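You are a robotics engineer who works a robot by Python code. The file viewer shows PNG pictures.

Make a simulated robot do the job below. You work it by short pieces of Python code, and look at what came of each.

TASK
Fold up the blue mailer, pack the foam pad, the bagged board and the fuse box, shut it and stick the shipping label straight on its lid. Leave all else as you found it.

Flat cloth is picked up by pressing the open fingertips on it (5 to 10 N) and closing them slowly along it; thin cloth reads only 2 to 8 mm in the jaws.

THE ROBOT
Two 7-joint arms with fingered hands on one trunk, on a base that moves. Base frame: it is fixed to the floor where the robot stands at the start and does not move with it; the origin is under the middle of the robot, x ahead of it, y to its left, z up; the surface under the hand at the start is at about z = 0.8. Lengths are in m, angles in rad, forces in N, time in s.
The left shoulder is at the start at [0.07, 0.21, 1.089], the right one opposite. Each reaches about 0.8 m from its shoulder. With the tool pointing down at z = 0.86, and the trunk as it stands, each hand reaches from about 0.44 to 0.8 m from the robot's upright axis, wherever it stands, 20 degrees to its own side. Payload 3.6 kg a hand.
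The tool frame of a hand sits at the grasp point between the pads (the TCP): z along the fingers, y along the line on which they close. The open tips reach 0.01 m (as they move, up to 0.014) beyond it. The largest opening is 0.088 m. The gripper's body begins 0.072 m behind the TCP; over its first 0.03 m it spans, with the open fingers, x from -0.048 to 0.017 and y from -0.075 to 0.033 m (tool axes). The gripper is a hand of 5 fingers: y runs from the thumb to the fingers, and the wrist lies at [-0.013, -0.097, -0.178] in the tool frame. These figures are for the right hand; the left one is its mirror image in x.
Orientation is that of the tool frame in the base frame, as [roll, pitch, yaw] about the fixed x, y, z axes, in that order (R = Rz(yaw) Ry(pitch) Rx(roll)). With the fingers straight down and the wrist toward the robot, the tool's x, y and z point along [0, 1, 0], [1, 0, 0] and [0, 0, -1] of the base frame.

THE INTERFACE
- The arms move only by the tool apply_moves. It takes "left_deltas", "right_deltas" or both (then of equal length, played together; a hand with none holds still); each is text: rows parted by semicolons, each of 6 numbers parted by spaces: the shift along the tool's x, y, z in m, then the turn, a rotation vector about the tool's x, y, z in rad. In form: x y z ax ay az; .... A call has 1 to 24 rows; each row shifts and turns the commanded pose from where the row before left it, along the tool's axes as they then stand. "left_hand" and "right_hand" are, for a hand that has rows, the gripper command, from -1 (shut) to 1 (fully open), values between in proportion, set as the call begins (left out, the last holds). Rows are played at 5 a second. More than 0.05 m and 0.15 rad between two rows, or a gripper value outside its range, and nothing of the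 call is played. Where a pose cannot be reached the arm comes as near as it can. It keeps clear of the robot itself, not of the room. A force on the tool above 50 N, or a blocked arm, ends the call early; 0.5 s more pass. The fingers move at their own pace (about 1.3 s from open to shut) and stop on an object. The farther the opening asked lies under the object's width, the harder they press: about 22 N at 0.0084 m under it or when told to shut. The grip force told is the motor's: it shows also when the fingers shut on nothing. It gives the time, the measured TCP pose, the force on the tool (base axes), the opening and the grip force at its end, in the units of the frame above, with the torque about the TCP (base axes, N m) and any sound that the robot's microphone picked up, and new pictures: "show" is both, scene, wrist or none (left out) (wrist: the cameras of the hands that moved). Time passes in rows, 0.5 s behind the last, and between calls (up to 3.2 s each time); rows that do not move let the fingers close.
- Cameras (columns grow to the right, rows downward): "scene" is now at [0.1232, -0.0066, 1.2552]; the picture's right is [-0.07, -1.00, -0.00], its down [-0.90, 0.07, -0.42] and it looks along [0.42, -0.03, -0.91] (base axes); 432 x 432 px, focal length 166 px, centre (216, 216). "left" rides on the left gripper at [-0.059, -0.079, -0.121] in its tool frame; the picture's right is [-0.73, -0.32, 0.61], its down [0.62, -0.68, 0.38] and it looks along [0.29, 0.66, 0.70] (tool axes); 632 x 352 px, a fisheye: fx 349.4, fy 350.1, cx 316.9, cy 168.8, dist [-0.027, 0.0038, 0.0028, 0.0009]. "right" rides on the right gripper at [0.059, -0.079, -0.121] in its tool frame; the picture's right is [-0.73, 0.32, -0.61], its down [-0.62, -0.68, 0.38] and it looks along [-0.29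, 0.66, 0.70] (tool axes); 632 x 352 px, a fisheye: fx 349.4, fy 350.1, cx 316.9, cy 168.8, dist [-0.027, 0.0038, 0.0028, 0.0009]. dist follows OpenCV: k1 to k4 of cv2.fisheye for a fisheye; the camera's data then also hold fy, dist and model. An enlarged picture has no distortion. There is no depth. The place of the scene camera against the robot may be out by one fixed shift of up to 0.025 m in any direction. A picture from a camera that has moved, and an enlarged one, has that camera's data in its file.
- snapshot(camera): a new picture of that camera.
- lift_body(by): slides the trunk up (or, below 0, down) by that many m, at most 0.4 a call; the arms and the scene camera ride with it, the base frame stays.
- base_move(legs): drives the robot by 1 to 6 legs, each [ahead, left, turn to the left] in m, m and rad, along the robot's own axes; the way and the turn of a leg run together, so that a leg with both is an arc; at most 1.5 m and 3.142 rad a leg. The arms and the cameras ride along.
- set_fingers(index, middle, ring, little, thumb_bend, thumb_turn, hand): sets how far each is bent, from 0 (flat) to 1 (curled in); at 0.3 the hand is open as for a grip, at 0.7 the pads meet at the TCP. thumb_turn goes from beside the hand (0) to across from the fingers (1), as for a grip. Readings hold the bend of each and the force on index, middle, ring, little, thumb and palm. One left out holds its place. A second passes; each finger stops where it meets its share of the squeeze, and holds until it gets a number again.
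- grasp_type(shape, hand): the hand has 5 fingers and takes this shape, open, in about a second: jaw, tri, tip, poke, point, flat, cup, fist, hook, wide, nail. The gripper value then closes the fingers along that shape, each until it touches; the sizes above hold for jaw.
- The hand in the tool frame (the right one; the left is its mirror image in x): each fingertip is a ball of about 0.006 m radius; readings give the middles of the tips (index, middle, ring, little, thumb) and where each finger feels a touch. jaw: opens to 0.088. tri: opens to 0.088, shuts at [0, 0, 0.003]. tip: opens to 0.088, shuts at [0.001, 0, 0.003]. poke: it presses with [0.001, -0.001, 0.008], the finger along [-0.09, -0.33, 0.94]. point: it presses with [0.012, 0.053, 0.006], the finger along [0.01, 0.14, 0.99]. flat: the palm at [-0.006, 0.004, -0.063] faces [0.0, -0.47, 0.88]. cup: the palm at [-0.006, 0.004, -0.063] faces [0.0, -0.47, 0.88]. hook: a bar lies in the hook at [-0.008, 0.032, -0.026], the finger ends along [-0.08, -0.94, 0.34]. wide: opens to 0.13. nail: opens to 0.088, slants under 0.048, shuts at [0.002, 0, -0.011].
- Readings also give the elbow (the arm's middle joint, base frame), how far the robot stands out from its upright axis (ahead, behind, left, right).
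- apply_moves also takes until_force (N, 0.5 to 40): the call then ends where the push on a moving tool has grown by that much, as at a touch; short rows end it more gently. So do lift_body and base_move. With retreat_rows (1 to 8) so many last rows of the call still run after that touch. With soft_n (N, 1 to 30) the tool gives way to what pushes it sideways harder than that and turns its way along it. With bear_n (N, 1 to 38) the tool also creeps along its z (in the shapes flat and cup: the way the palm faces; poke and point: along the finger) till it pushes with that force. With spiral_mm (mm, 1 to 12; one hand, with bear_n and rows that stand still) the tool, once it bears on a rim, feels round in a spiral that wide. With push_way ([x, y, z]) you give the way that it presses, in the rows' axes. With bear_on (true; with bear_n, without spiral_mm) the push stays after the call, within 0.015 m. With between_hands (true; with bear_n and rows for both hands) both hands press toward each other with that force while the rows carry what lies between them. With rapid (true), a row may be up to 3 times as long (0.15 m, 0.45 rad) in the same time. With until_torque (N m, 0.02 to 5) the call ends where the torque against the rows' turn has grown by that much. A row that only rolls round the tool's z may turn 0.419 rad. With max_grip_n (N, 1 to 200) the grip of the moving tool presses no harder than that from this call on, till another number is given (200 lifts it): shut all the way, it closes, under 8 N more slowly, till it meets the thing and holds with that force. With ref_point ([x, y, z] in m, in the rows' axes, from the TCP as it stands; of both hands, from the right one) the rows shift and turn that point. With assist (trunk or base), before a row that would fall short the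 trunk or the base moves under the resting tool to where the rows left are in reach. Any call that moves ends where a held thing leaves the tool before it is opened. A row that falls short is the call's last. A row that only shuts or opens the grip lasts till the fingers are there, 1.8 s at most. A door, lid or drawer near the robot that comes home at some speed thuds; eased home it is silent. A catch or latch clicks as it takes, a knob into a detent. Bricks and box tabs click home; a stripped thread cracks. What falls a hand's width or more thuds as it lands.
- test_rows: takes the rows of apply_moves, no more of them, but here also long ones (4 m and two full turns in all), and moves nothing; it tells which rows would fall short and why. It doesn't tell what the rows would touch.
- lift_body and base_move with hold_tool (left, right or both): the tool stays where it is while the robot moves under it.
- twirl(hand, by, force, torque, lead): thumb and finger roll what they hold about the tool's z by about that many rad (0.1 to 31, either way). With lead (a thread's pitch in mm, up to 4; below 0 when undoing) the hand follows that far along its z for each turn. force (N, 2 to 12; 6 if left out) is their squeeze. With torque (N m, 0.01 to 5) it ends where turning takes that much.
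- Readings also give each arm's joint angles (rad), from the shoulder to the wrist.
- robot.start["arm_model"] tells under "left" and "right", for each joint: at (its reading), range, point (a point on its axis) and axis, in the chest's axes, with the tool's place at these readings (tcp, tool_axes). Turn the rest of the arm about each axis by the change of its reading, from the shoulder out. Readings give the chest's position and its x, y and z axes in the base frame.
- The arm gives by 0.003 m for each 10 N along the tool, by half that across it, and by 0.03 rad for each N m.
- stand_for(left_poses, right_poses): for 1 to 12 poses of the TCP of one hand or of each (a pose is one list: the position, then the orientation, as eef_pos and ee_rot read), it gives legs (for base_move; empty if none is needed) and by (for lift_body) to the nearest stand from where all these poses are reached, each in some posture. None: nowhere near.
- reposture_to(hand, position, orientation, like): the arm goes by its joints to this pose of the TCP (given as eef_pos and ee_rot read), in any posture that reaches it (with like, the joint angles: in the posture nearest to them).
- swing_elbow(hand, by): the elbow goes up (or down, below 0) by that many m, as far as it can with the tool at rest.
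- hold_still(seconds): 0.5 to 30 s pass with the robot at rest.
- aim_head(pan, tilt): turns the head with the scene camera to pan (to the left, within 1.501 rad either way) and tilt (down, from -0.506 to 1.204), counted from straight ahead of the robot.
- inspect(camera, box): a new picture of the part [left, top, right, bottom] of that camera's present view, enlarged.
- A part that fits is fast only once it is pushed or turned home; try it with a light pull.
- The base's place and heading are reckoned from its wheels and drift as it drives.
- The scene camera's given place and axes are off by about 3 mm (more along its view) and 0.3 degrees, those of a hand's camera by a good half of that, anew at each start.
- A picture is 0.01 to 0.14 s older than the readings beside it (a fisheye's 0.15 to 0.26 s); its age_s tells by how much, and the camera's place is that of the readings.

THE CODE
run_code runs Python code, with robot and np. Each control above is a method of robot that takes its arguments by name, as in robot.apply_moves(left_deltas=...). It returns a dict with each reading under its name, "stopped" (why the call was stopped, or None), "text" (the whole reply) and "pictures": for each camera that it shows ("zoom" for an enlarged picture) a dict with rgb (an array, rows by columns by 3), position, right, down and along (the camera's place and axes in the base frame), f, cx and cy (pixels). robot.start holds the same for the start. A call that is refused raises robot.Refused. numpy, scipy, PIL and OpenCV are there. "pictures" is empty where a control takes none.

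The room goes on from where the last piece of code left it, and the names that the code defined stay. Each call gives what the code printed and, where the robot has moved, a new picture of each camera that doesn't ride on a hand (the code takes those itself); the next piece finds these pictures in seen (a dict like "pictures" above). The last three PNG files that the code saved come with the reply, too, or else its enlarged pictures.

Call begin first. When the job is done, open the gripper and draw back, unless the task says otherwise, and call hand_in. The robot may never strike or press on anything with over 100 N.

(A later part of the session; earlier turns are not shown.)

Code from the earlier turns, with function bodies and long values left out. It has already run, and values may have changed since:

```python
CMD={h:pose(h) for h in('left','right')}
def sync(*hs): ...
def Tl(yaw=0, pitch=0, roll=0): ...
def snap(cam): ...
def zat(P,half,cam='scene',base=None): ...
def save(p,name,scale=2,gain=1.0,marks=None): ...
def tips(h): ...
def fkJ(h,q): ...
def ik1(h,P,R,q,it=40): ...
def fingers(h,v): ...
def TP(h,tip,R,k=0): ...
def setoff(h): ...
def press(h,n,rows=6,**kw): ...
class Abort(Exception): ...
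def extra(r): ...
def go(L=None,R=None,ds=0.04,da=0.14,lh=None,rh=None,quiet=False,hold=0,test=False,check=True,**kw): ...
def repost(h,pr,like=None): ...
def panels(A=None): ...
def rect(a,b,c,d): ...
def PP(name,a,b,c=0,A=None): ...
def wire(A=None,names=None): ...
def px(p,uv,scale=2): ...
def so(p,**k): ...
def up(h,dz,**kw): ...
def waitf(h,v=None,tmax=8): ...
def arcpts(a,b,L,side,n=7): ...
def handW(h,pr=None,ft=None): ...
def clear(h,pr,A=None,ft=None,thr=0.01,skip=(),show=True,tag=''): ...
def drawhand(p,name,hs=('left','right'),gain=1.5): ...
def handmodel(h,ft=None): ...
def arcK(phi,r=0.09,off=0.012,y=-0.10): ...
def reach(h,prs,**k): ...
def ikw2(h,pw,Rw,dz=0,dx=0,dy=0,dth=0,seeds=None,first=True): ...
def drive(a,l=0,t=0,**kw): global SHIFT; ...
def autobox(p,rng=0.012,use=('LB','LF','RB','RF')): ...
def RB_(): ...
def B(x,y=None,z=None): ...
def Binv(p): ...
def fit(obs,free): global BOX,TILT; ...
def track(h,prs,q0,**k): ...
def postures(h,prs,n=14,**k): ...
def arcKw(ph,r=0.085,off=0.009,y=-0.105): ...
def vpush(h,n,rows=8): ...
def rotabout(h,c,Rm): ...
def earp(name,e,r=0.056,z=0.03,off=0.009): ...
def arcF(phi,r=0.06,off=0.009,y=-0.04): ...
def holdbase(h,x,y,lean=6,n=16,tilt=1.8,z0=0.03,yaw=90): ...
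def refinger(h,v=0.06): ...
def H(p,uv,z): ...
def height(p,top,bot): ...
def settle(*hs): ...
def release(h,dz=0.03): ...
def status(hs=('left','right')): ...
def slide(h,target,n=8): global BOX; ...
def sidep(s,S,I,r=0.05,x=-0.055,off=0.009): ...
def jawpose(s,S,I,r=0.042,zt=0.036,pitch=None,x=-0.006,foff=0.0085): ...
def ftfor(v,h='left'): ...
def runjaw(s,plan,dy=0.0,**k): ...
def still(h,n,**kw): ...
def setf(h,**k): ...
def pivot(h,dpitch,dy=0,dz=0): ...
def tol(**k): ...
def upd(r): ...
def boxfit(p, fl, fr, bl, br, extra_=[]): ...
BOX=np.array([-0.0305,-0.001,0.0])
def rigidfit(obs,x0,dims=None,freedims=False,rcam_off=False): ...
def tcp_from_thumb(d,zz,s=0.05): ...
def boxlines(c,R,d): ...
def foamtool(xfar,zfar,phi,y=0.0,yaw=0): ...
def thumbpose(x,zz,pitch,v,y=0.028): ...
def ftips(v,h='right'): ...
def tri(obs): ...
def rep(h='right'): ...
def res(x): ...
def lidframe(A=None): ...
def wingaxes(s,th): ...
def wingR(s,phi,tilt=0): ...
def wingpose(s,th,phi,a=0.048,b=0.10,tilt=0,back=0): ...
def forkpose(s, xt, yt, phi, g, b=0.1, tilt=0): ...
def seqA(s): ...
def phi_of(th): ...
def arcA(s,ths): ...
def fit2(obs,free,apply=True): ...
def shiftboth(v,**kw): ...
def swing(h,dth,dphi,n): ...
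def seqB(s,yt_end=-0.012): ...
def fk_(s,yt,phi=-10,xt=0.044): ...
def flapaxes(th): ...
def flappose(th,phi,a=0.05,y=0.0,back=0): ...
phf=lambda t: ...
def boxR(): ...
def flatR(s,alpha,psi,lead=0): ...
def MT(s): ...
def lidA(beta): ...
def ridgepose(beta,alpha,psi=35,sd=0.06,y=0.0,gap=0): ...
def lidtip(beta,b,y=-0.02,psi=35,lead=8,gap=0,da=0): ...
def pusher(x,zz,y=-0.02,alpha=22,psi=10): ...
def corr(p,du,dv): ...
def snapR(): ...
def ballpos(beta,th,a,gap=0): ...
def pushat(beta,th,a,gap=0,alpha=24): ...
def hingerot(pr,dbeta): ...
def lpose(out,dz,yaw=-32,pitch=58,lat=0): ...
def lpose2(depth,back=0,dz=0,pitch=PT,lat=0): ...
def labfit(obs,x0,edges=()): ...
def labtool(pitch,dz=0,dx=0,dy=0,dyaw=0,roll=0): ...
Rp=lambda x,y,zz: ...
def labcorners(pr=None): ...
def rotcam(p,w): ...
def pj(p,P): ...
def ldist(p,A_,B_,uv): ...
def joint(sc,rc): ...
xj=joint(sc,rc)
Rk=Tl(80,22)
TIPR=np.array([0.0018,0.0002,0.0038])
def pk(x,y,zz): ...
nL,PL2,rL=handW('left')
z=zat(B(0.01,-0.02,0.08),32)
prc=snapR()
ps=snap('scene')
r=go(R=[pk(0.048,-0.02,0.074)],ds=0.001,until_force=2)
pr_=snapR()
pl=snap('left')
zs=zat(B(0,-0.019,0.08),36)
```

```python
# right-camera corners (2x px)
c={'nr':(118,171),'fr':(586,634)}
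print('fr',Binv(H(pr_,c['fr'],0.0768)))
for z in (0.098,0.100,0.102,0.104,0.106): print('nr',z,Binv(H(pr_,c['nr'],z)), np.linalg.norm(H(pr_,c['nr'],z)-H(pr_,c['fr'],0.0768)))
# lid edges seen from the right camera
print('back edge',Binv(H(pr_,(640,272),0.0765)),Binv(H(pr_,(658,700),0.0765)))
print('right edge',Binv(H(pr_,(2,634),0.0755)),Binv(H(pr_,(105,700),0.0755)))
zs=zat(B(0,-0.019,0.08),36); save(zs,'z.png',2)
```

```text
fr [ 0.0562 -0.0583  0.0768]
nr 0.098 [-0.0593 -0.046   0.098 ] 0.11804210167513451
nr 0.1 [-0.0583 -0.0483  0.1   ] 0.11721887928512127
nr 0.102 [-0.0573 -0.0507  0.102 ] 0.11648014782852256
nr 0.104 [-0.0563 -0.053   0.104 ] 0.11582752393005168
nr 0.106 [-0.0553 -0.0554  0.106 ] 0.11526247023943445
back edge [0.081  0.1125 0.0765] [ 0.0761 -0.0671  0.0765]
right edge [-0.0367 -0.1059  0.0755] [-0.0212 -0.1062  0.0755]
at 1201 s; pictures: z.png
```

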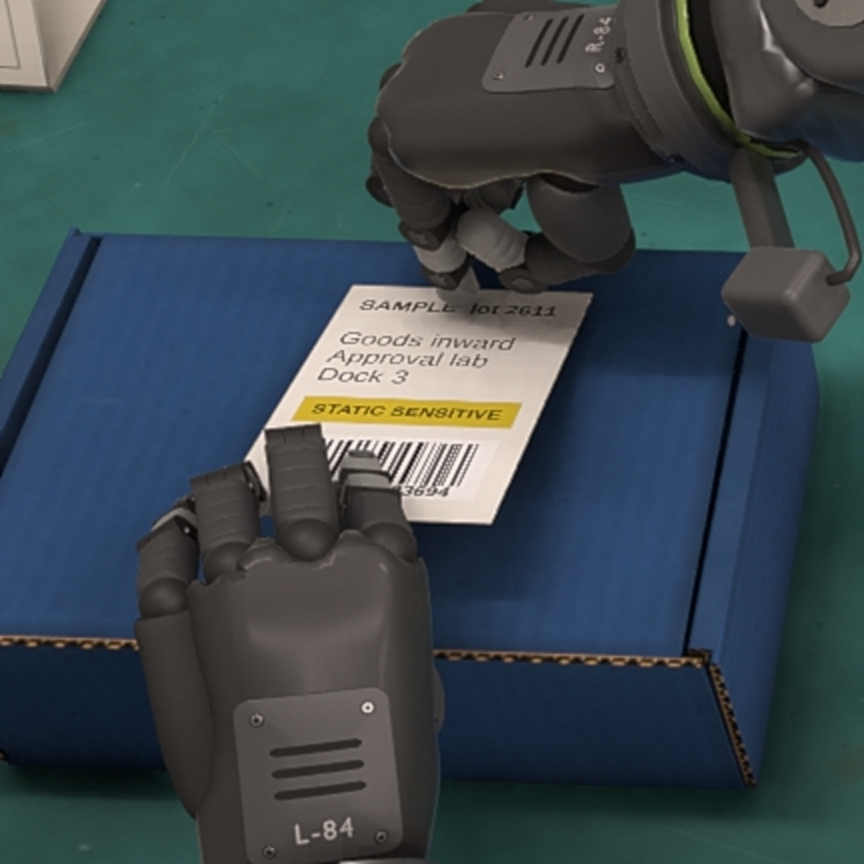

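```python
def ang(a,b): d=b-a; return np.degrees(np.arctan2(d[1],d[0]))
f=lambda uv,z: Binv(H(zs,uv,z))
a,b=f((352,286),0.0775),f((592,294),0.0770); print('far',a,b,ang(b,a)-90,np.linalg.norm(a-b))
a2,b2=f((102,236),0.0765),f((745,251),0.0765); print('back',a2,b2,ang(b2,a2)-90)
a3,b3=f((0,636),0.0745),f((686,652),0.0745); print('front',a3,b3,ang(b3,a3)-90)
a4,b4=f((742,322),0.0762),f((685,648),0.0745); print('right',a4,b4,ang(b4,a4))
a5,b5=f((102,238),0.0765),f((0,480),0.0752); print('left',a5,b5,ang(b5,a5))
for z in (0.102,0.104,0.106,0.108): n=f((492,524),z); print(z,n,ang(n,b),np.linalg.norm(n-b))
```

```text
far [0.0578 0.02   0.0775] [ 0.0573 -0.0567  0.077 ] -0.3894253299759072 0.07665705863441383
back [0.0778 0.1072 0.0765] [ 0.0778 -0.1024  0.0765] 0.005739760898705981
front [-0.0739  0.0865  0.0745] [-0.0731 -0.1071  0.0745] 0.24032667135595887
right [ 0.0478 -0.1057  0.0762] [-0.0718 -0.1066  0.0745] 0.44826485070590805
left [0.0769 0.107  0.0765] [-0.0202  0.1057  0.0752] 0.7384849952066261
0.102 [-0.0504 -0.0548  0.102 ] -1.026961679726716 0.11052605268348245
0.104 [-0.0518 -0.0556  0.104 ] -0.5783443718332136 0.11234633180142152
0.106 [-0.0532 -0.0564  0.106 ] -0.14106220048611515 0.1141959005337717
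0.108 [-0.0546 -0.0572  0.108 ] 0.28526001823230135 0.1160733587445623
at 1201 s; pictures: none, as the robot has not moved
```

```python
Rr=CMD['right'][1]
pw=(Rr.T@np.array([0,0,-1.0])).round(4).tolist(); print(pw)
r=upd(robot.apply_moves(right_deltas='0 0 0 0 0 0;'*5+'0 0 0 0 0 0',bear_n=3,push_way=pw,bear_on=True))
print(r['text'])
status(); print(Binv(tips('right')[0]))
zs=zat(B(0,-0.019,0.08),36); save(zs,'z.png',2)
```

```text
[0.005, -0.3705, 0.9288]
time_s: 1203.0
left_eef_pos: [0.293, -0.172, 0.9093]
left_ee_rot: [1.865, -0.25, 2.211]
left_wrist_force: [0.0, -0.2, 0.2]
left_mean force: [-0.04, -0.14, -0.15]
left_wrist_torque: [-0.02, -0.02, -0.02]
left_grip_width: 0.0001
left_gripper_force: 7.8
left_shape: jaw
left_bend: [0.7, 0.71, 0.72, 0.72, 0.69, 1.0]
left_finger forces: [6.9, 0.0, 1.2, 0.1, 8.3, 0.1]
left_fingertips: [[-0.006, 0.0008, 0.003], [0.0092, 0.0023, 0.0019], [0.0231, -0.0017, -0.0007], [0.0344, 0.0, -0.0101], [-0.0018, -0.007, 0.002]]
left_touch: [[-0.0064, -0.0017, 0.0026], -, [0.0231, -0.006, 0.0003], -, [-0.0002, -0.003, 0.0023]]
left_joint angles: [-0.318, 0.375, -0.41, 2.056, -1.831, -0.78, 1.616]
left_elbow: [-0.1657, -0.2263, 0.8925]
right_eef_pos: [0.3866, -0.1509, 0.8882]
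right_ee_rot: [2.76, 0.005, -2.97]
right_wrist_force: [0.8, 0.3, 3.3]
right_mean force: [0.21, 0.25, 2.82]
right_still pressing with: 3
right_wrist_torque: [0.06, -0.01, 0.0]
right_grip_width: 0.0
right_gripper_force: 0.1
right_shape: poke
right_bend: [0.71, 0.93, 0.95, 0.96, 1.0, 1.0]
right_finger forces: [3.1, 0.0, 0.0, 0.0, 0.0, 0.1]
right_fingertips: [[0.0018, 0.0002, 0.0038], [-0.0084, -0.0027, -0.0406], [-0.021, -0.0063, -0.0458], [-0.0305, -0.0066, -0.0517], [0.0053, -0.0021, -0.0341]]
right_touch: [[0.0036, 0.0025, 0.0085], -, -, -, -]
right_joint angles: [1.34, 0.003, -1.751, 1.0, 2.304, -0.433, -0.991]
right_elbow: [0.3409, -0.5712, 1.1001]
right joints allow a turn about the tool's z of: [0.698, -0.524]
trunk travel left (down, up): [-0.71, 0.23]
robot x, y, heading: [-0.0697, -0.5209, 0.333]
stands out: [0.602, 0.267, 0.382, 0.267]
chest position: [-0.068, -0.5181, 1.1735]
chest axes: [[0.9438, 0.3304, -0.0019], [-0.3304, 0.9438, -0.0007], [0.0016, 0.0013, 1.0]]
head pan, tilt: [-0.002, 0.951]
L p [-0.0376 -0.0099  0.1093] err [ 0.9 -1.1  1.2] 0.1deg F [-0.1 -0.2  0.2] w 0.0001 ff [6.9, 0.0, 1.2, 0.1, 8.3, 0.1] q [-0.32  0.38 -0.41  2.06 -1.83 -0.78  1.62] el [-0.49  0.09  0.09]
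R p [ 0.0577 -0.0217  0.0882] err [ 0.9 -0.1 -0.3] 0.1deg F [0.9 0.  3.3] w 0.0 ff [3.1, 0.0, 0.0, 0.0, 0.0, 0.1] q [ 1.34  0.   -1.75  1.    2.3  -0.43 -0.99] el [-0.13 -0.4   0.3 ]
[ 0.0494 -0.0185  0.0847]
at 1203 s; pictures: scene, z.png
```

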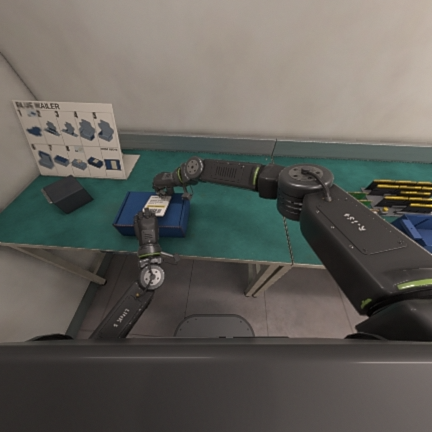

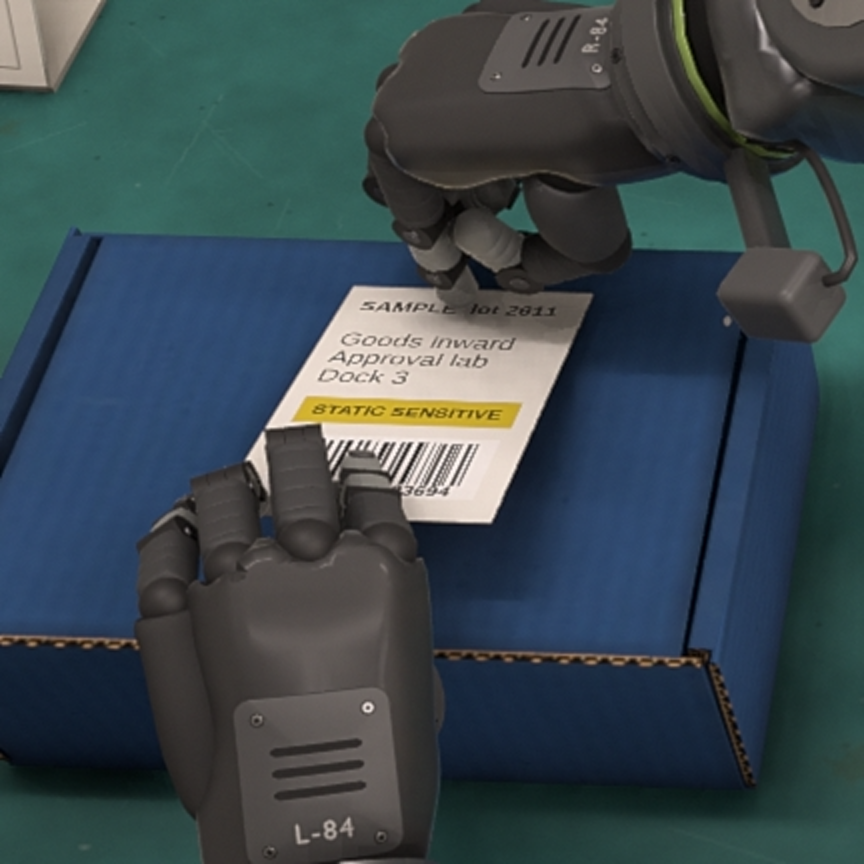

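```python
r=upd(robot.set_fingers(hand='left',index=0.58,middle=0.58,ring=0.58,little=0.58,thumb_bend=0.66))
print('\n'.join(l for l in r['text'].split('\n') if any(k in l for k in ('bend','finger','touch','pressing','stopp','force'))))
status(); print(np.array([Binv(t) for t in tips('left')]))
zs=zat(B(0,-0.019,0.08),36); save(zs,'z.png',2)
pr_=snapR(); save(pr_,'r.png'); pl=snap('left'); save(pl,'l.png')
```

```text
left_wrist_force: [-0.5, 0.4, -1.7]
left_mean force: [-0.06, -0.23, -0.11]
left_gripper_force: 0.1
left_shape: fingers
left_bend: [0.62, 0.65, 0.67, 0.7, 0.66, 1.0]
left_finger forces: [0.1, 0.1, 0.0, 0.0, 0.4, 0.0]
left_fingertips: [[-0.0067, 0.0084, 0.0054], [0.0085, 0.0118, 0.0016], [0.0242, 0.0088, 0.0008], [0.0345, 0.0075, -0.0102], [0.0005, -0.0117, 0.0024]]
right_wrist_force: [0.4, 1.0, 3.8]
right_mean force: [0.48, 0.75, 2.86]
right_still pressing with: 3
right_gripper_force: 0.1
right_bend: [0.71, 0.93, 0.95, 0.96, 1.0, 1.0]
right_finger forces: [3.2, 0.0, 0.0, 0.1, 0.0, 0.0]
right_fingertips: [[0.0021, 0.0001, 0.0031], [-0.0084, -0.0027, -0.0406], [-0.021, -0.0063, -0.0458], [-0.0305, -0.0066, -0.0517], [0.0053, -0.0021, -0.0341]]
right_touch: [[0.0033, 0.0029, 0.0092], -, -, -, -]
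L p [-0.0375 -0.0099  0.1093] err [ 0.9 -1.2  1.2] 0.1deg F [-0.3  0.5 -1.7] w 0.0059 ff [0.1, 0.1, 0.0, 0.0, 0.4, 0.0] q [-0.32  0.38 -0.41  2.06 -1.83 -0.78  1.61] el [-0.49  0.09  0.09]
R p [ 0.0579 -0.0217  0.0882] err [ 1.1 -0.2 -0.3] 0.1deg F [0.7 0.8 3.8] w 0.0 ff [3.2, 0.0, 0.0, 0.1, 0.0, 0.0] q [ 1.34  0.   -1.75  1.    2.3  -0.43 -0.99] el [-0.13 -0.4   0.3 ]
[[-0.0347 -0.0176  0.1139]
 [-0.0417 -0.0056  0.1219]
 [-0.0484  0.0089  0.1232]
 [-0.0618  0.0143  0.1277]
 [-0.0467 -0.0095  0.0979]]
at 1204 s; pictures: scene, z.png, r.png, l.png
```

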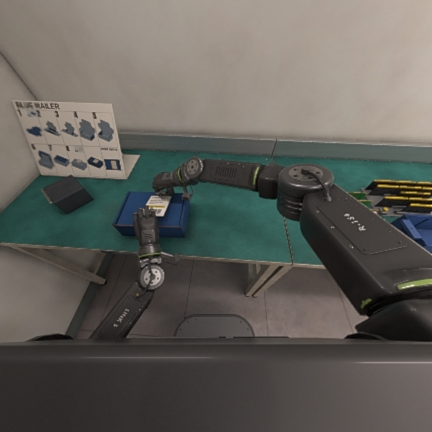

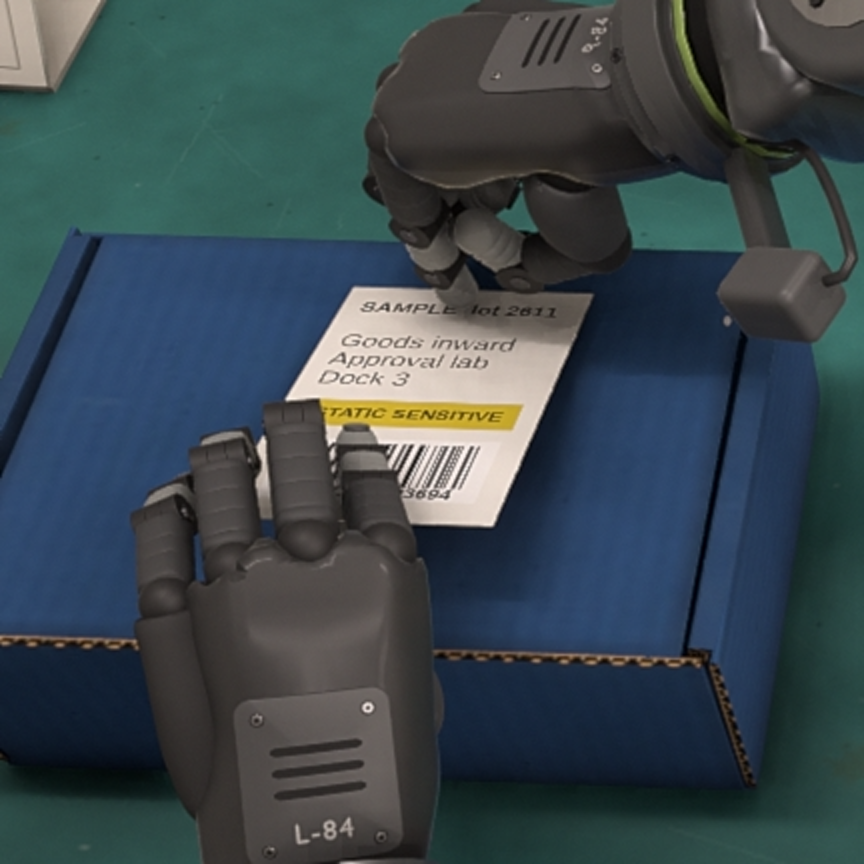

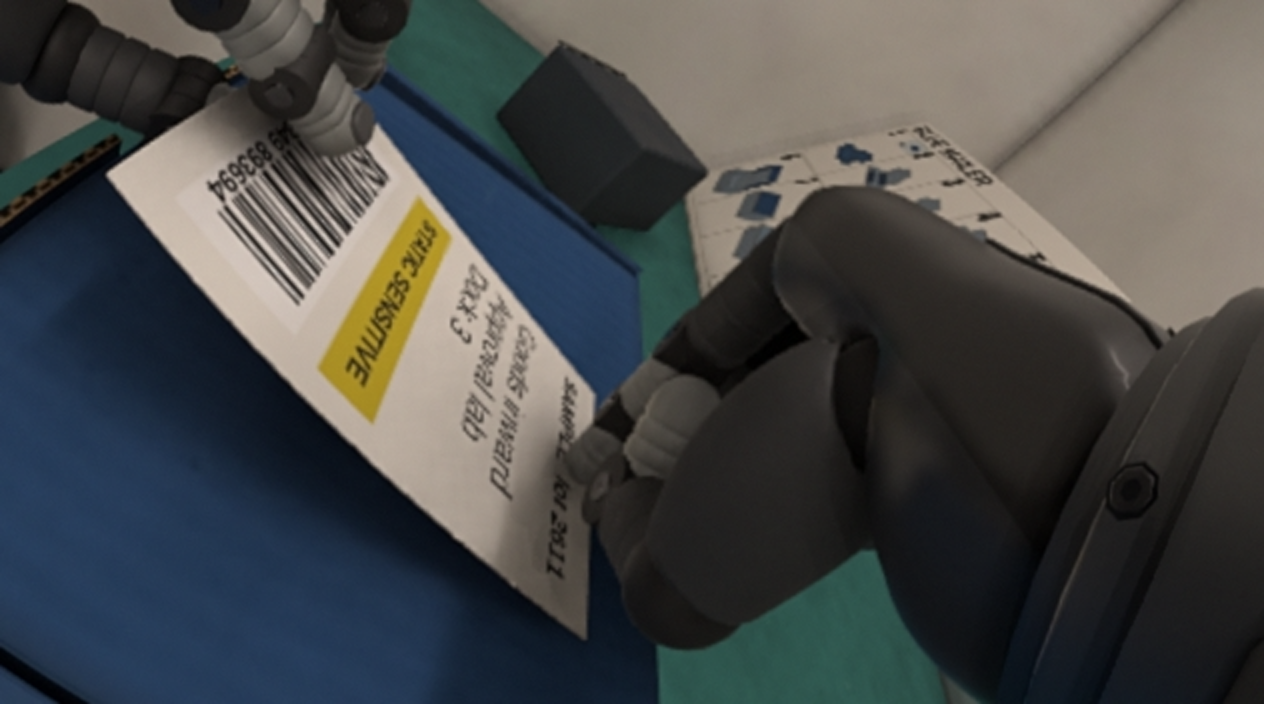

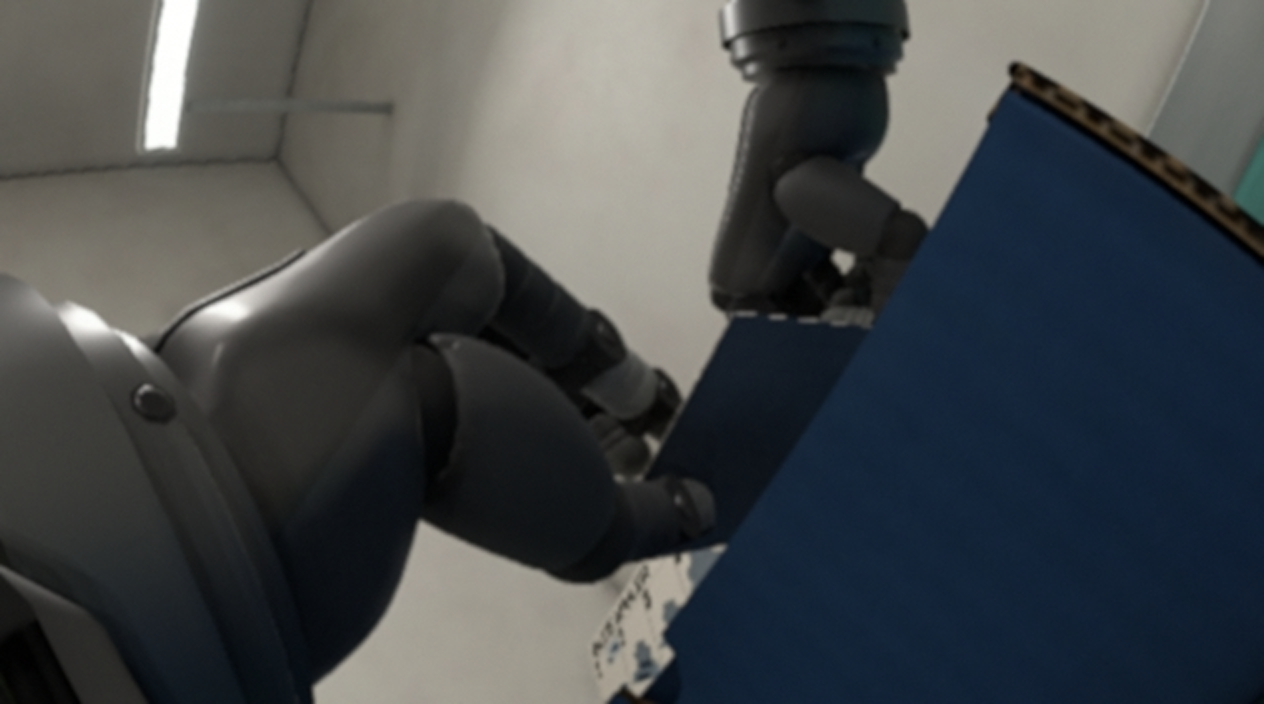

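```python
p,R=CMD['left']; ex=boxR()@np.array([1.0,0,0])
r=go(L=[(p-0.022*ex+np.array([0,0,-0.002]),R)],ds=0.0012,hold=2)
print('\n'.join(l for l in r['text'].split('\n') if any(k in l for k in ('bend','touch','pressing','stopp','force','sound','heard'))))
status(); print(np.array([Binv(t) for t in tips('left')]))
zs=zat(B(0,-0.019,0.08),36); save(zs,'z.png',2)
pr_=snapR(); save(pr_,'r.png')
```

```text
L p [-0.0573 -0.0104  0.1068] err [ 3.1 -2.6  0.7] 0.1deg F [-0.3  1.4 -0.6] w 0.0152 ff [0.0, 0.0, 0.1, 0.0, 0.0, 0.1] q [-0.38  0.4  -0.42  2.09 -1.86 -0.82  1.64] el [-0.51  0.1   0.1 ]
left_wrist_force: [-0.7, 1.2, -0.6]
left_mean force: [-0.1, -0.14, -0.55]
left_gripper_force: 0.2
left_bend: [0.56, 0.58, 0.58, 0.57, 0.67, 1.0]
left_finger forces: [0.0, 0.0, 0.1, 0.0, 0.0, 0.1]
right_wrist_force: [0.9, 0.6, 2.2]
right_mean force: [0.13, -0.27, 2.12]
right_still pressing with: 3
right_gripper_force: 0.0
right_bend: [0.72, 0.93, 0.95, 0.96, 1.0, 1.0]
right_finger forces: [1.9, 0.0, 0.0, 0.1, 0.0, 0.1]
right_touch: [[0.005, -0.0023, 0.0065], -, -, -, -]
L p [-0.0573 -0.0104  0.1068] err [ 3.1 -2.6  0.7] 0.1deg F [-0.3  1.4 -0.6] w 0.0152 ff [0.0, 0.0, 0.1, 0.0, 0.0, 0.1] q [-0.38  0.4  -0.42  2.09 -1.86 -0.82  1.64] el [-0.51  0.1   0.1 ]
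R p [ 0.0569 -0.0225  0.0855] err [ 0.1 -0.9 -3. ] 0.0deg F [1.  0.3 2.2] w 0.0 ff [1.9, 0.0, 0.0, 0.1, 0.0, 0.1] q [ 1.34  0.   -1.75  1.    2.3  -0.43 -1.  ] el [-0.13 -0.4   0.29]
[[-0.052  -0.0198  0.1206]
 [-0.0566 -0.0069  0.1265]
 [-0.0642  0.0077  0.129 ]
 [-0.0769  0.0128  0.1392]
 [-0.0659 -0.0094  0.0961]]
at 1209 s; pictures: scene, z.png, r.png
```

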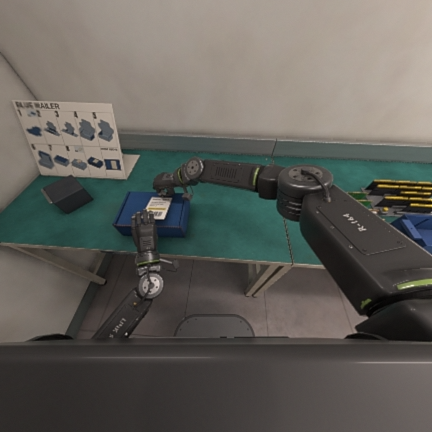

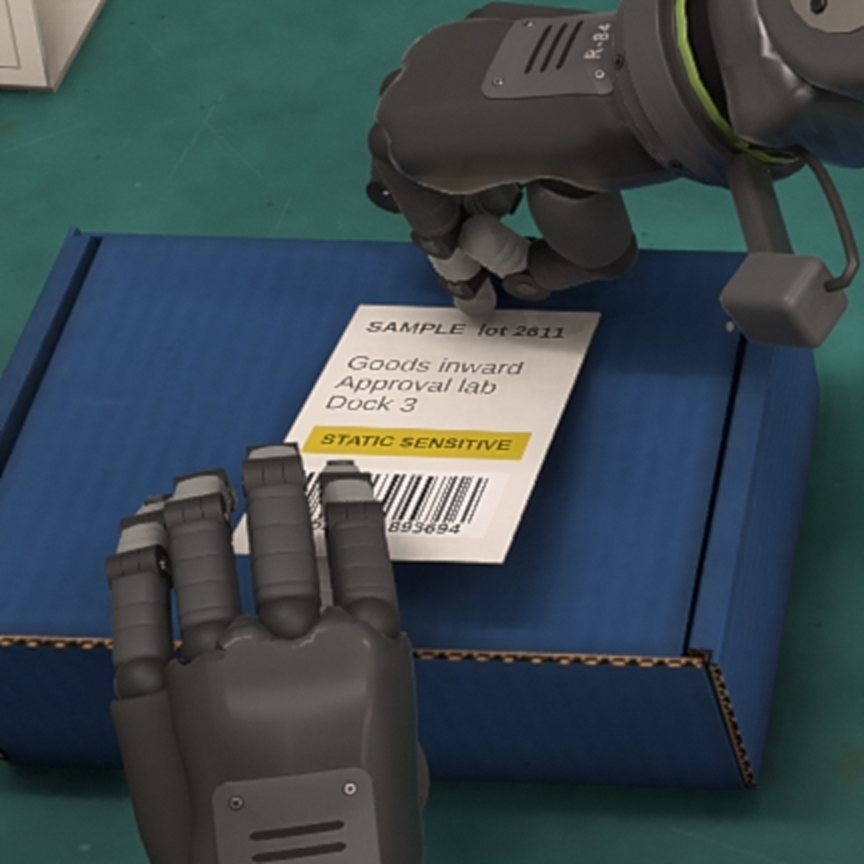

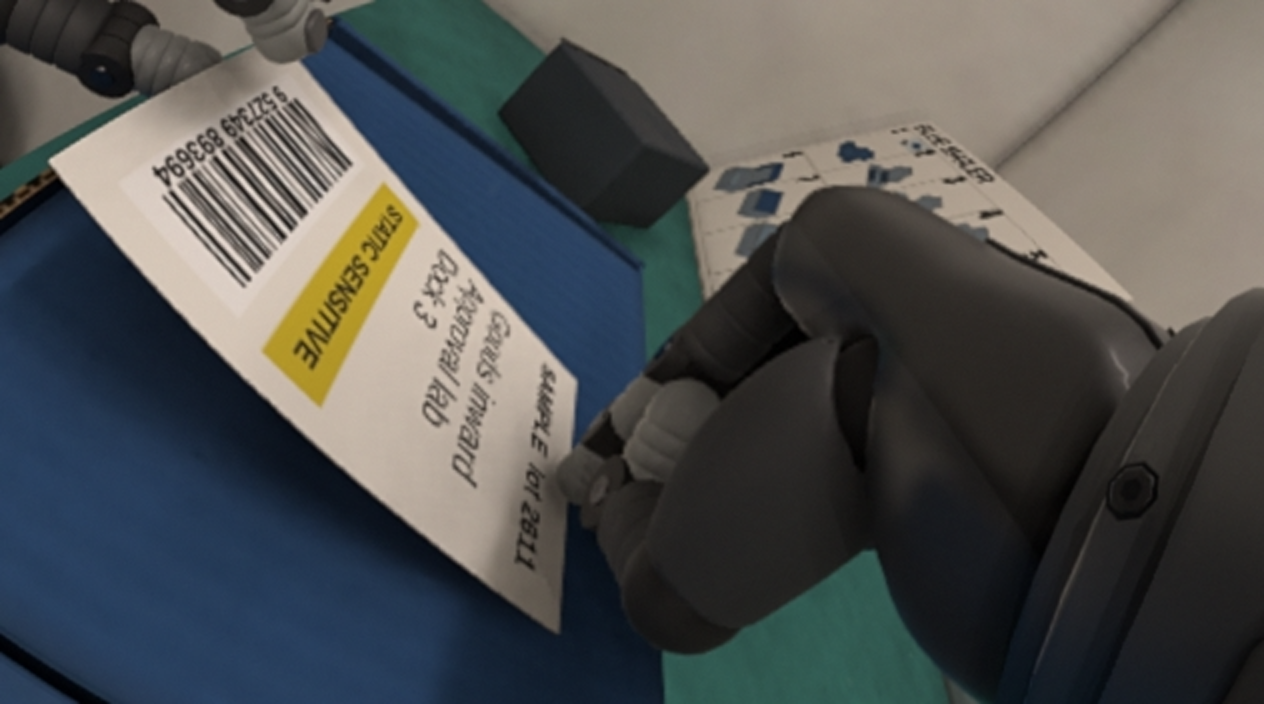

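```python
f=lambda uv,z: Binv(H(zs,uv,z))
a,b=f((358,306),0.0768),f((600,312),0.0768); print('far',a,b,ang(b,a)-90,np.linalg.norm(a-b))
for z in (0.098,0.100,0.102,0.104):
    n=f((504,563),z); m=f((233,553),z); print(z,n,m,ang(n,b),np.linalg.norm(n-b),np.linalg.norm(n-m))
print(Binv(tips('right')[0]))
pl=snap('left'); save(pl,'l.png')
z2=zat(B(-0.062,-0.01,0.10),40,'right'); save(z2,'zr.png',2)
z3=zat(B(0.048,-0.02,0.08),40,'right'); save(z3,'zr2.png',2)
```

```text
far [0.0501 0.0164 0.0768] [ 0.05   -0.0605  0.0768] -0.062385120528489324 0.07682849075499745
0.098 [-0.0605 -0.0591  0.098 ] [-0.0595  0.0161  0.098 ] -0.683712534413086 0.11252018340735655 0.07522607315240418
0.1 [-0.0618 -0.0599  0.1   ] [-0.0609  0.0149  0.1   ] -0.2648750247671866 0.11422541468973942 0.07489171007127832
0.102 [-0.0632 -0.0607  0.102 ] [-0.0622  0.0138  0.102 ] 0.14402705484811273 0.11596123864348773 0.07455734699015241
0.104 [-0.0645 -0.0615  0.104 ] [-0.0636  0.0127  0.104 ] 0.5433028778035959 0.1177263020488288 0.07422298390902658
[ 0.0468 -0.0249  0.0821]
at 1209 s; pictures: l.png, zr.png, zr2.png
```

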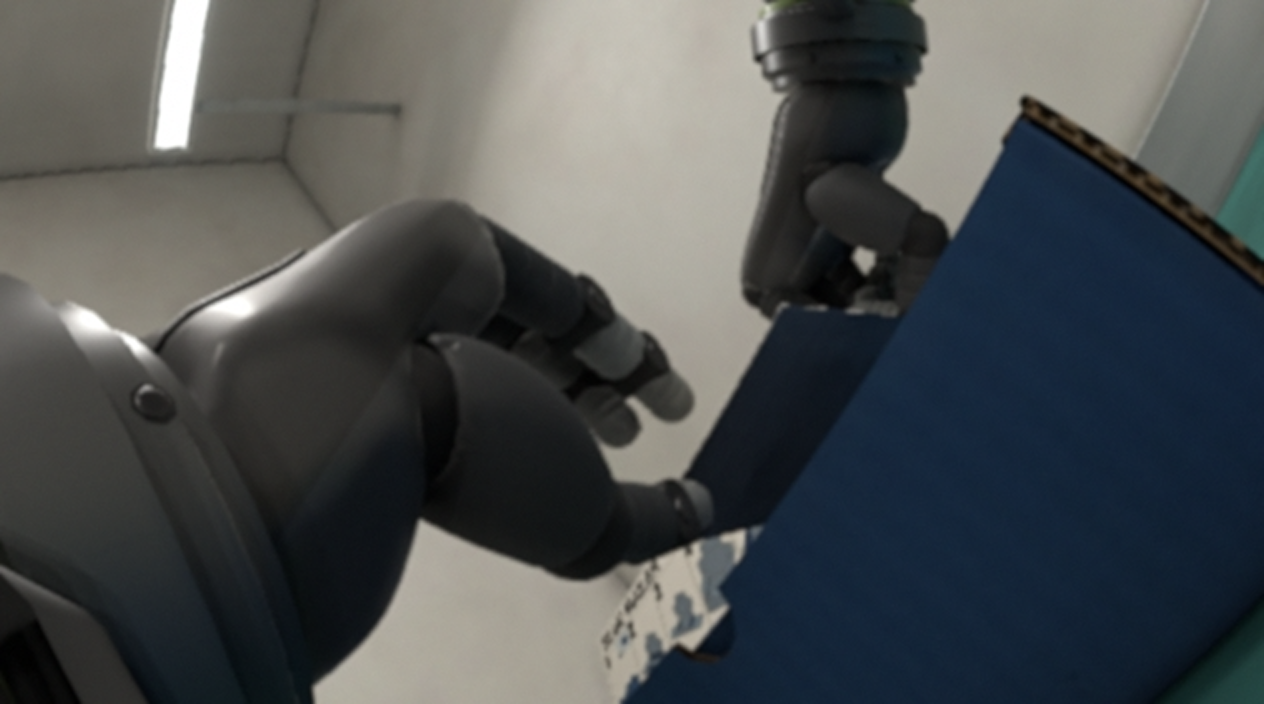

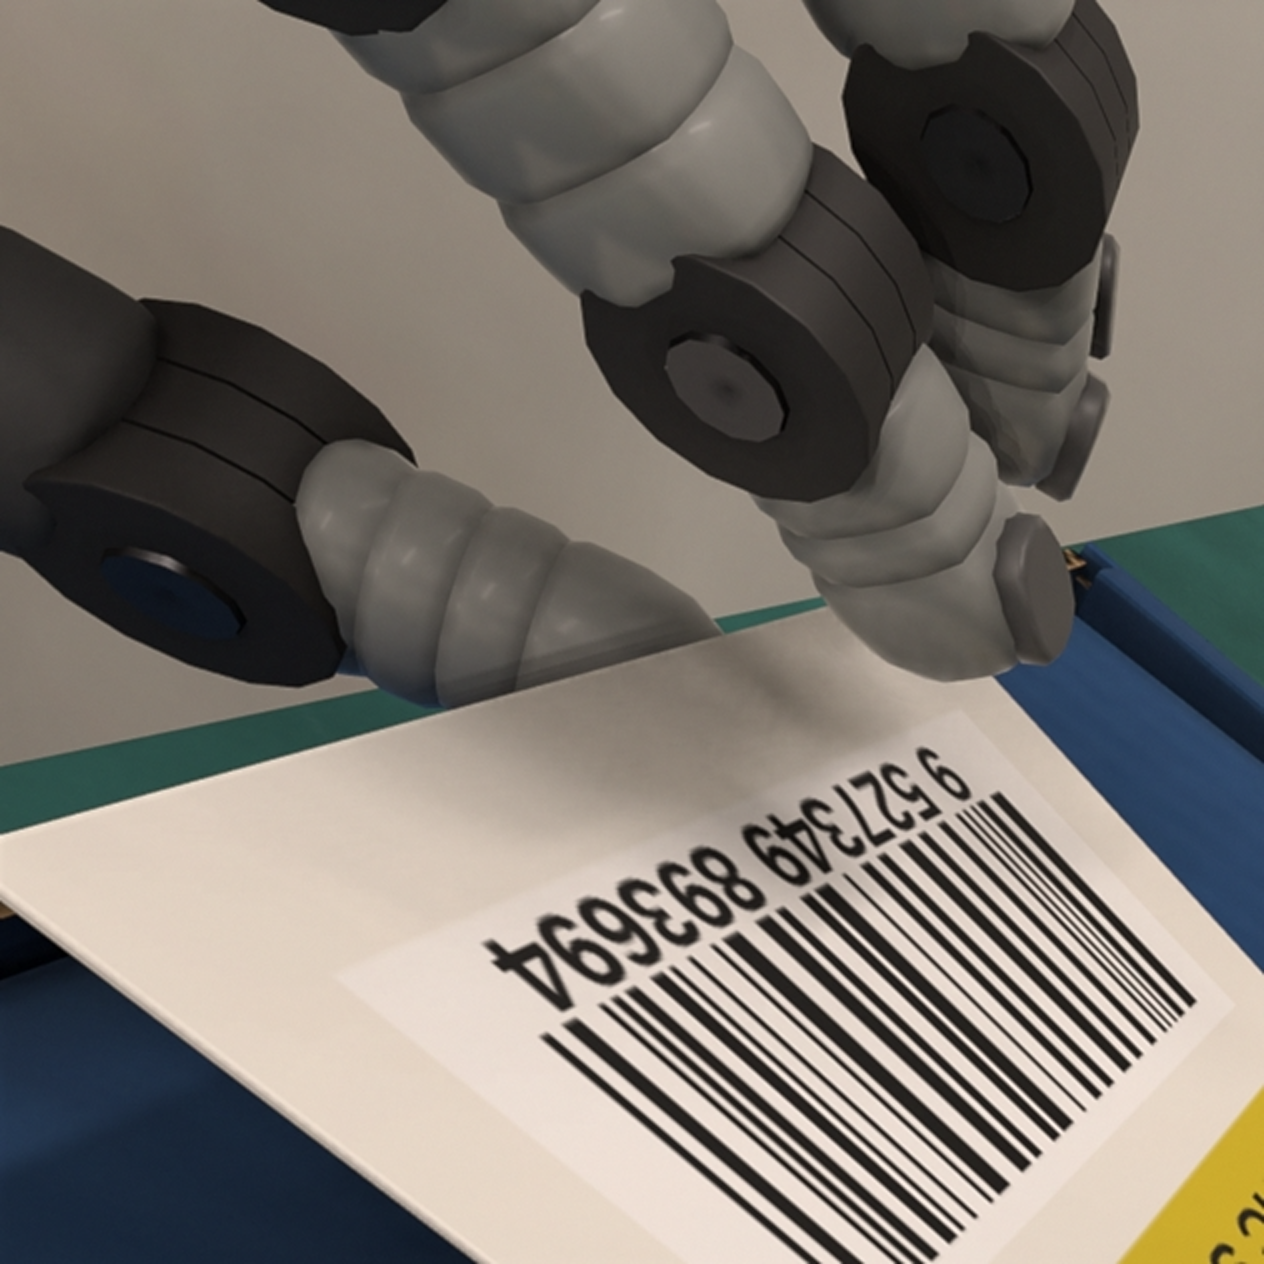

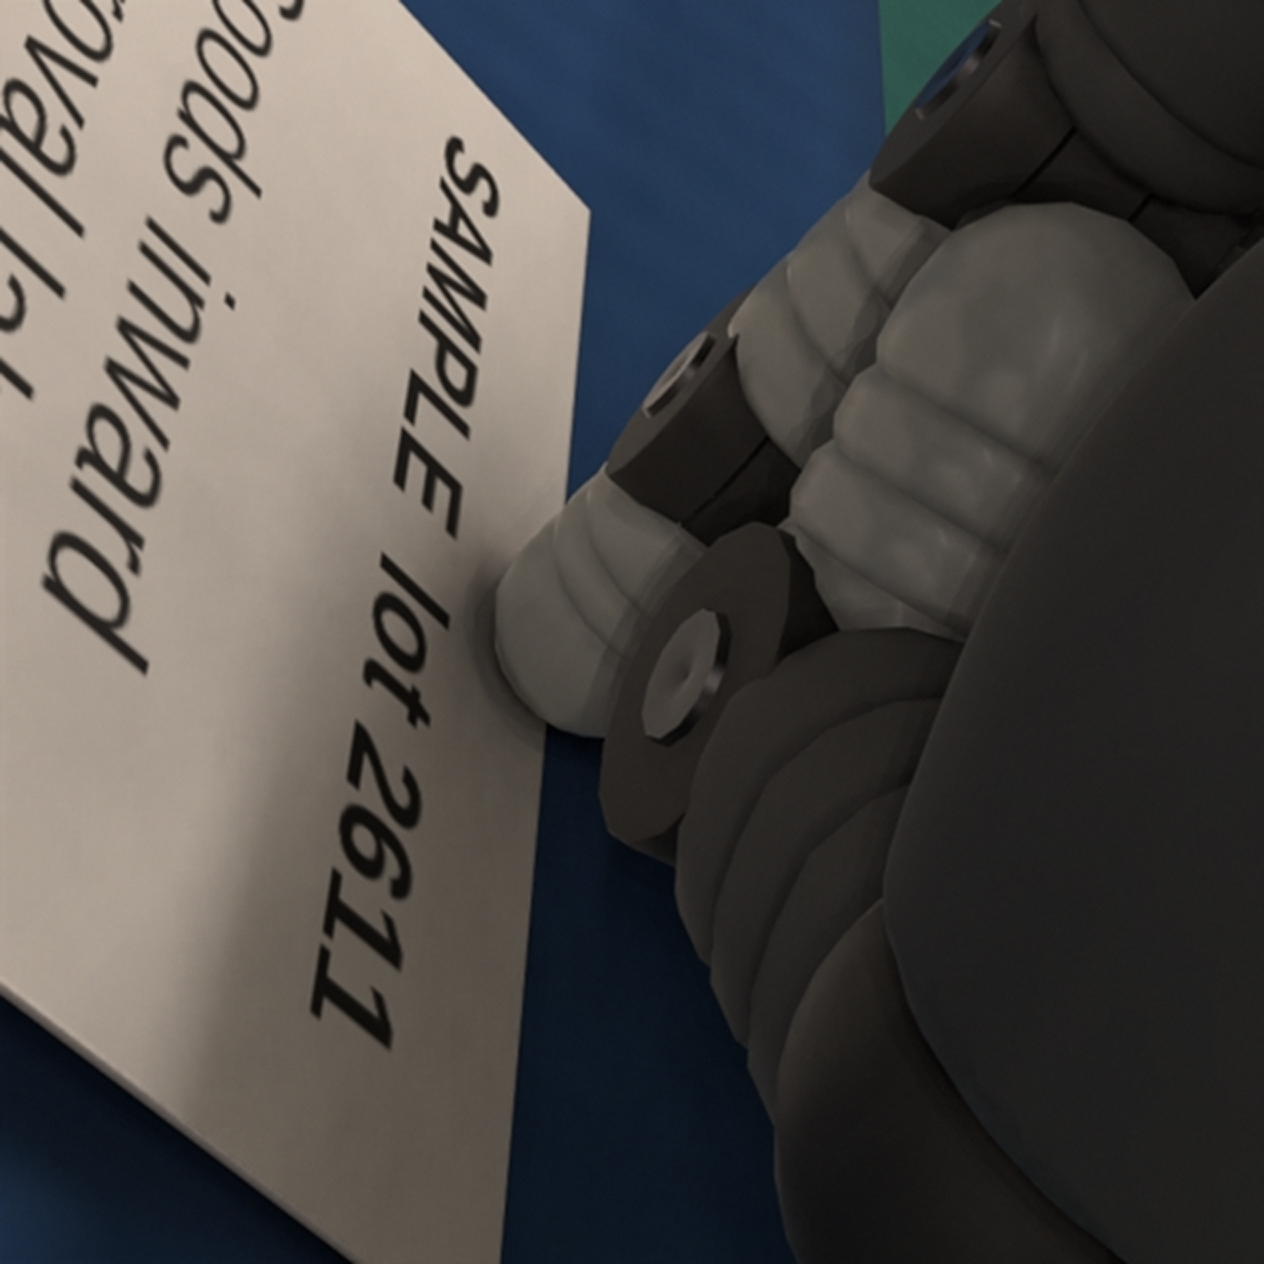

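```python
sync('right')
d=boxR()@np.array([0.005,0.002,0])
pL,RL=CMD['left']; pR,RR=CMD['right']
r=go(L=[(pL+d*1.3,RL)],R=[(pR+d,RR)],ds=0.001,hold=2)
print('\n'.join(l for l in r['text'].split('\n') if any(k in l for k in ('bend','touch','pressing','stopp','mean force','sound','heard'))))
print(Binv(tips('left')[4]),Binv(tips('right')[0]))
zs=zat(B(0,-0.019,0.08),36); save(zs,'z.png',2)
pr_=snapR(); save(pr_,'r.png')
```

```text
L p [-0.0534 -0.0088  0.1063] err [ 0.4 -3.2  0.2] 0.1deg F [ 0.3 -0.   0.2] w 0.0213 ff [0.1, 0.1, 0.0, 0.0, 0.0, 0.1] q [-0.36  0.4  -0.42  2.08 -1.85 -0.81  1.64] el [-0.5  0.1  0.1]
R p [ 0.0606 -0.0208  0.0844] err [-1.3 -0.2 -1.1] 0.0deg F [-0.2  0.1  1. ] w 0.0 ff [0.9, 0.0, 0.1, 0.0, 0.0, 0.0] q [ 1.32 -0.01 -1.73  0.96  2.3  -0.45 -1.02] el [-0.13 -0.4   0.29]
left_mean force: [-0.17, 0.1, 0.06]
left_bend: [0.51, 0.58, 0.57, 0.57, 0.67, 1.0]
right_mean force: [-0.51, 1.05, 1.13]
right_bend: [0.71, 0.93, 0.95, 0.96, 1.0, 1.0]
right_touch: [[0.0017, -0.0029, 0.0073], -, -, -, -]
[-0.0621 -0.0075  0.0956] [ 0.0517 -0.0196  0.0821]
at 1212 s; pictures: scene, z.png, r.png
```

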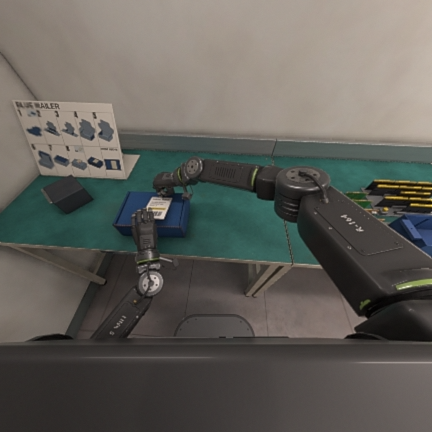

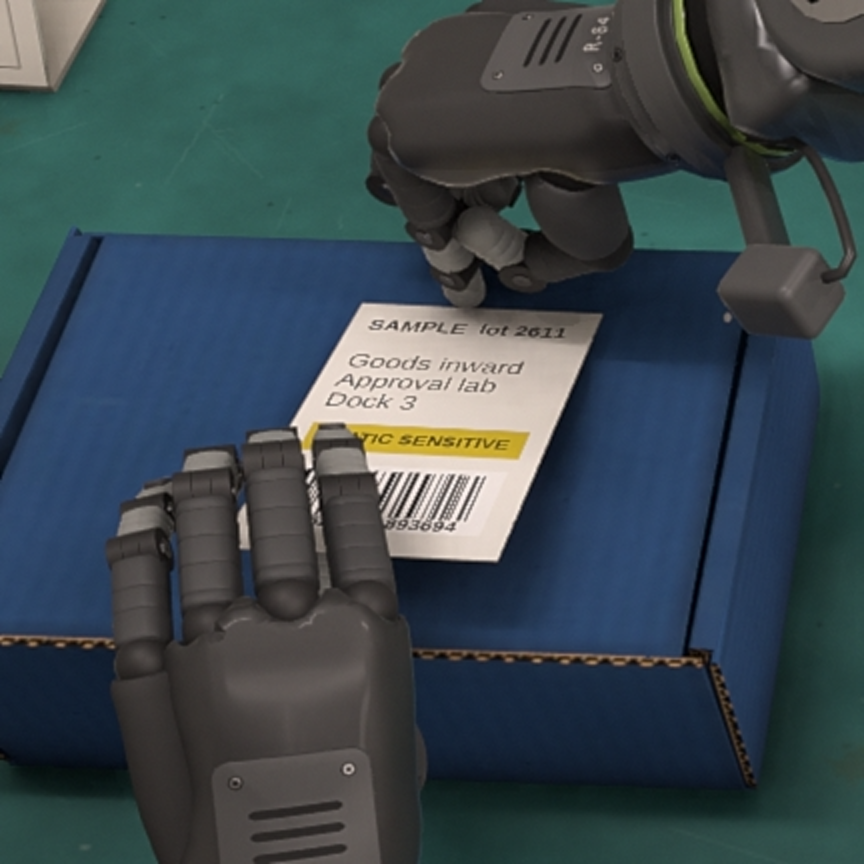

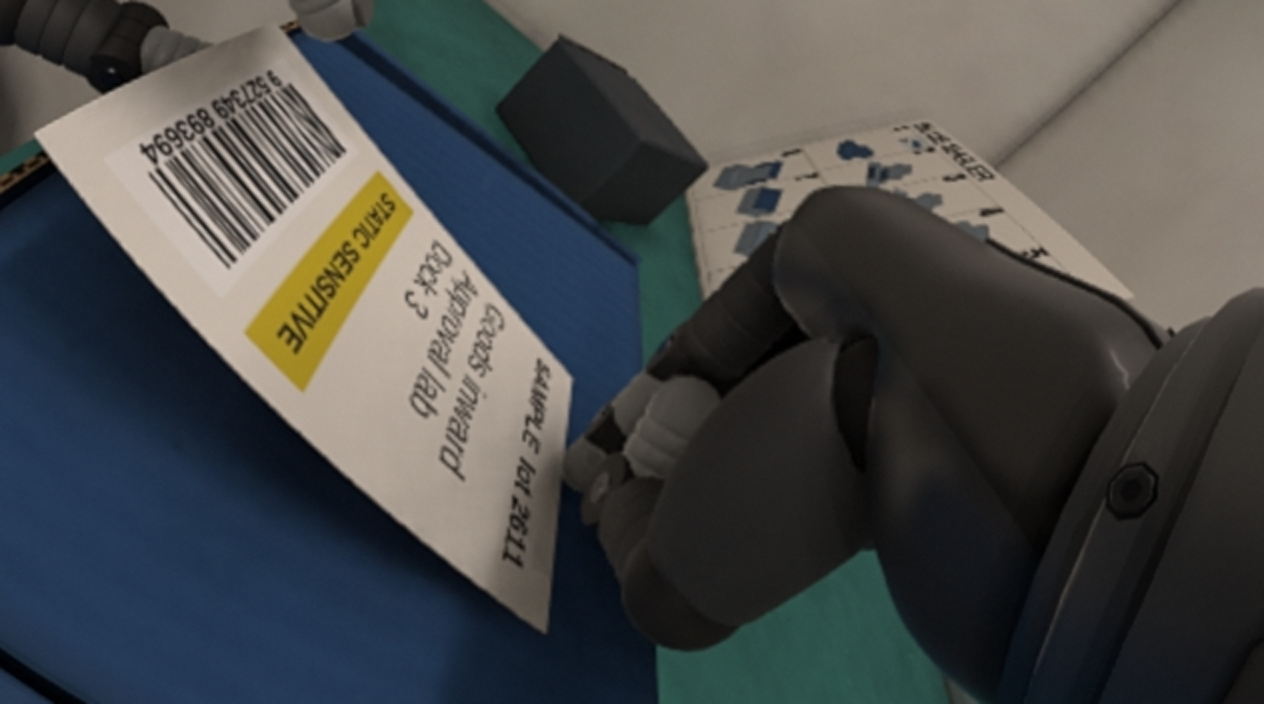

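```python
sync('right')
pR,RR=CMD['right']
r=go(R=[(pR+np.array([0,0,0.012]),RR)],ds=0.002,hold=1)
def meas(z,pts):
    f=lambda uv,zz: Binv(H(z,uv,zz))
    a,b=f(pts[0],0.0768),f(pts[1],0.0768); print('far',a,b,'mid',(a+b)/2,'yaw',ang(b,a)-90,np.linalg.norm(a-b))
meas(zs,[(362,303),(603,313)])
d=boxR()@np.array([0.007,0.001,0])
pL,RL=CMD['left']
r=go(L=[(pL+d,RL)],ds=0.001,hold=2)
print(Binv(tips('left')[4]),Binv(tips('right')[0]))
zs=zat(B(0,-0.019,0.08),36); save(zs,'z.png',2)
pr_=snapR(); save(pr_,'r.png')
```

```text
R p [ 0.0629 -0.0208  0.0961] err [ 2.2  0.  -0.3] 0.0deg F [-0.2  0.3  0. ] w 0.0 ff [0.0, 0.0, 0.0, 0.0, 0.1, 0.0] q [ 1.35 -0.   -1.74  0.98  2.3  -0.46 -0.98] el [-0.13 -0.4   0.3 ]
far [0.0513 0.0156 0.0768] [ 0.0496 -0.0613  0.0768] mid [ 0.0505 -0.0229  0.0768] yaw -1.310549638642442 0.07693442287716944
L p [-0.0454 -0.0064  0.107 ] err [ 1.4 -1.6  0.9] 0.1deg F [-0.3 -0.6 -0.2] w 0.0213 ff [0.1, 0.1, 0.1, 0.0, 0.0, 0.0] q [-0.35  0.39 -0.41  2.07 -1.84 -0.8   1.63] el [-0.5   0.1   0.09]
[-0.0541 -0.0049  0.0963] [ 0.0535 -0.0172  0.0943]
at 1216 s; pictures: scene, z.png, r.png
```

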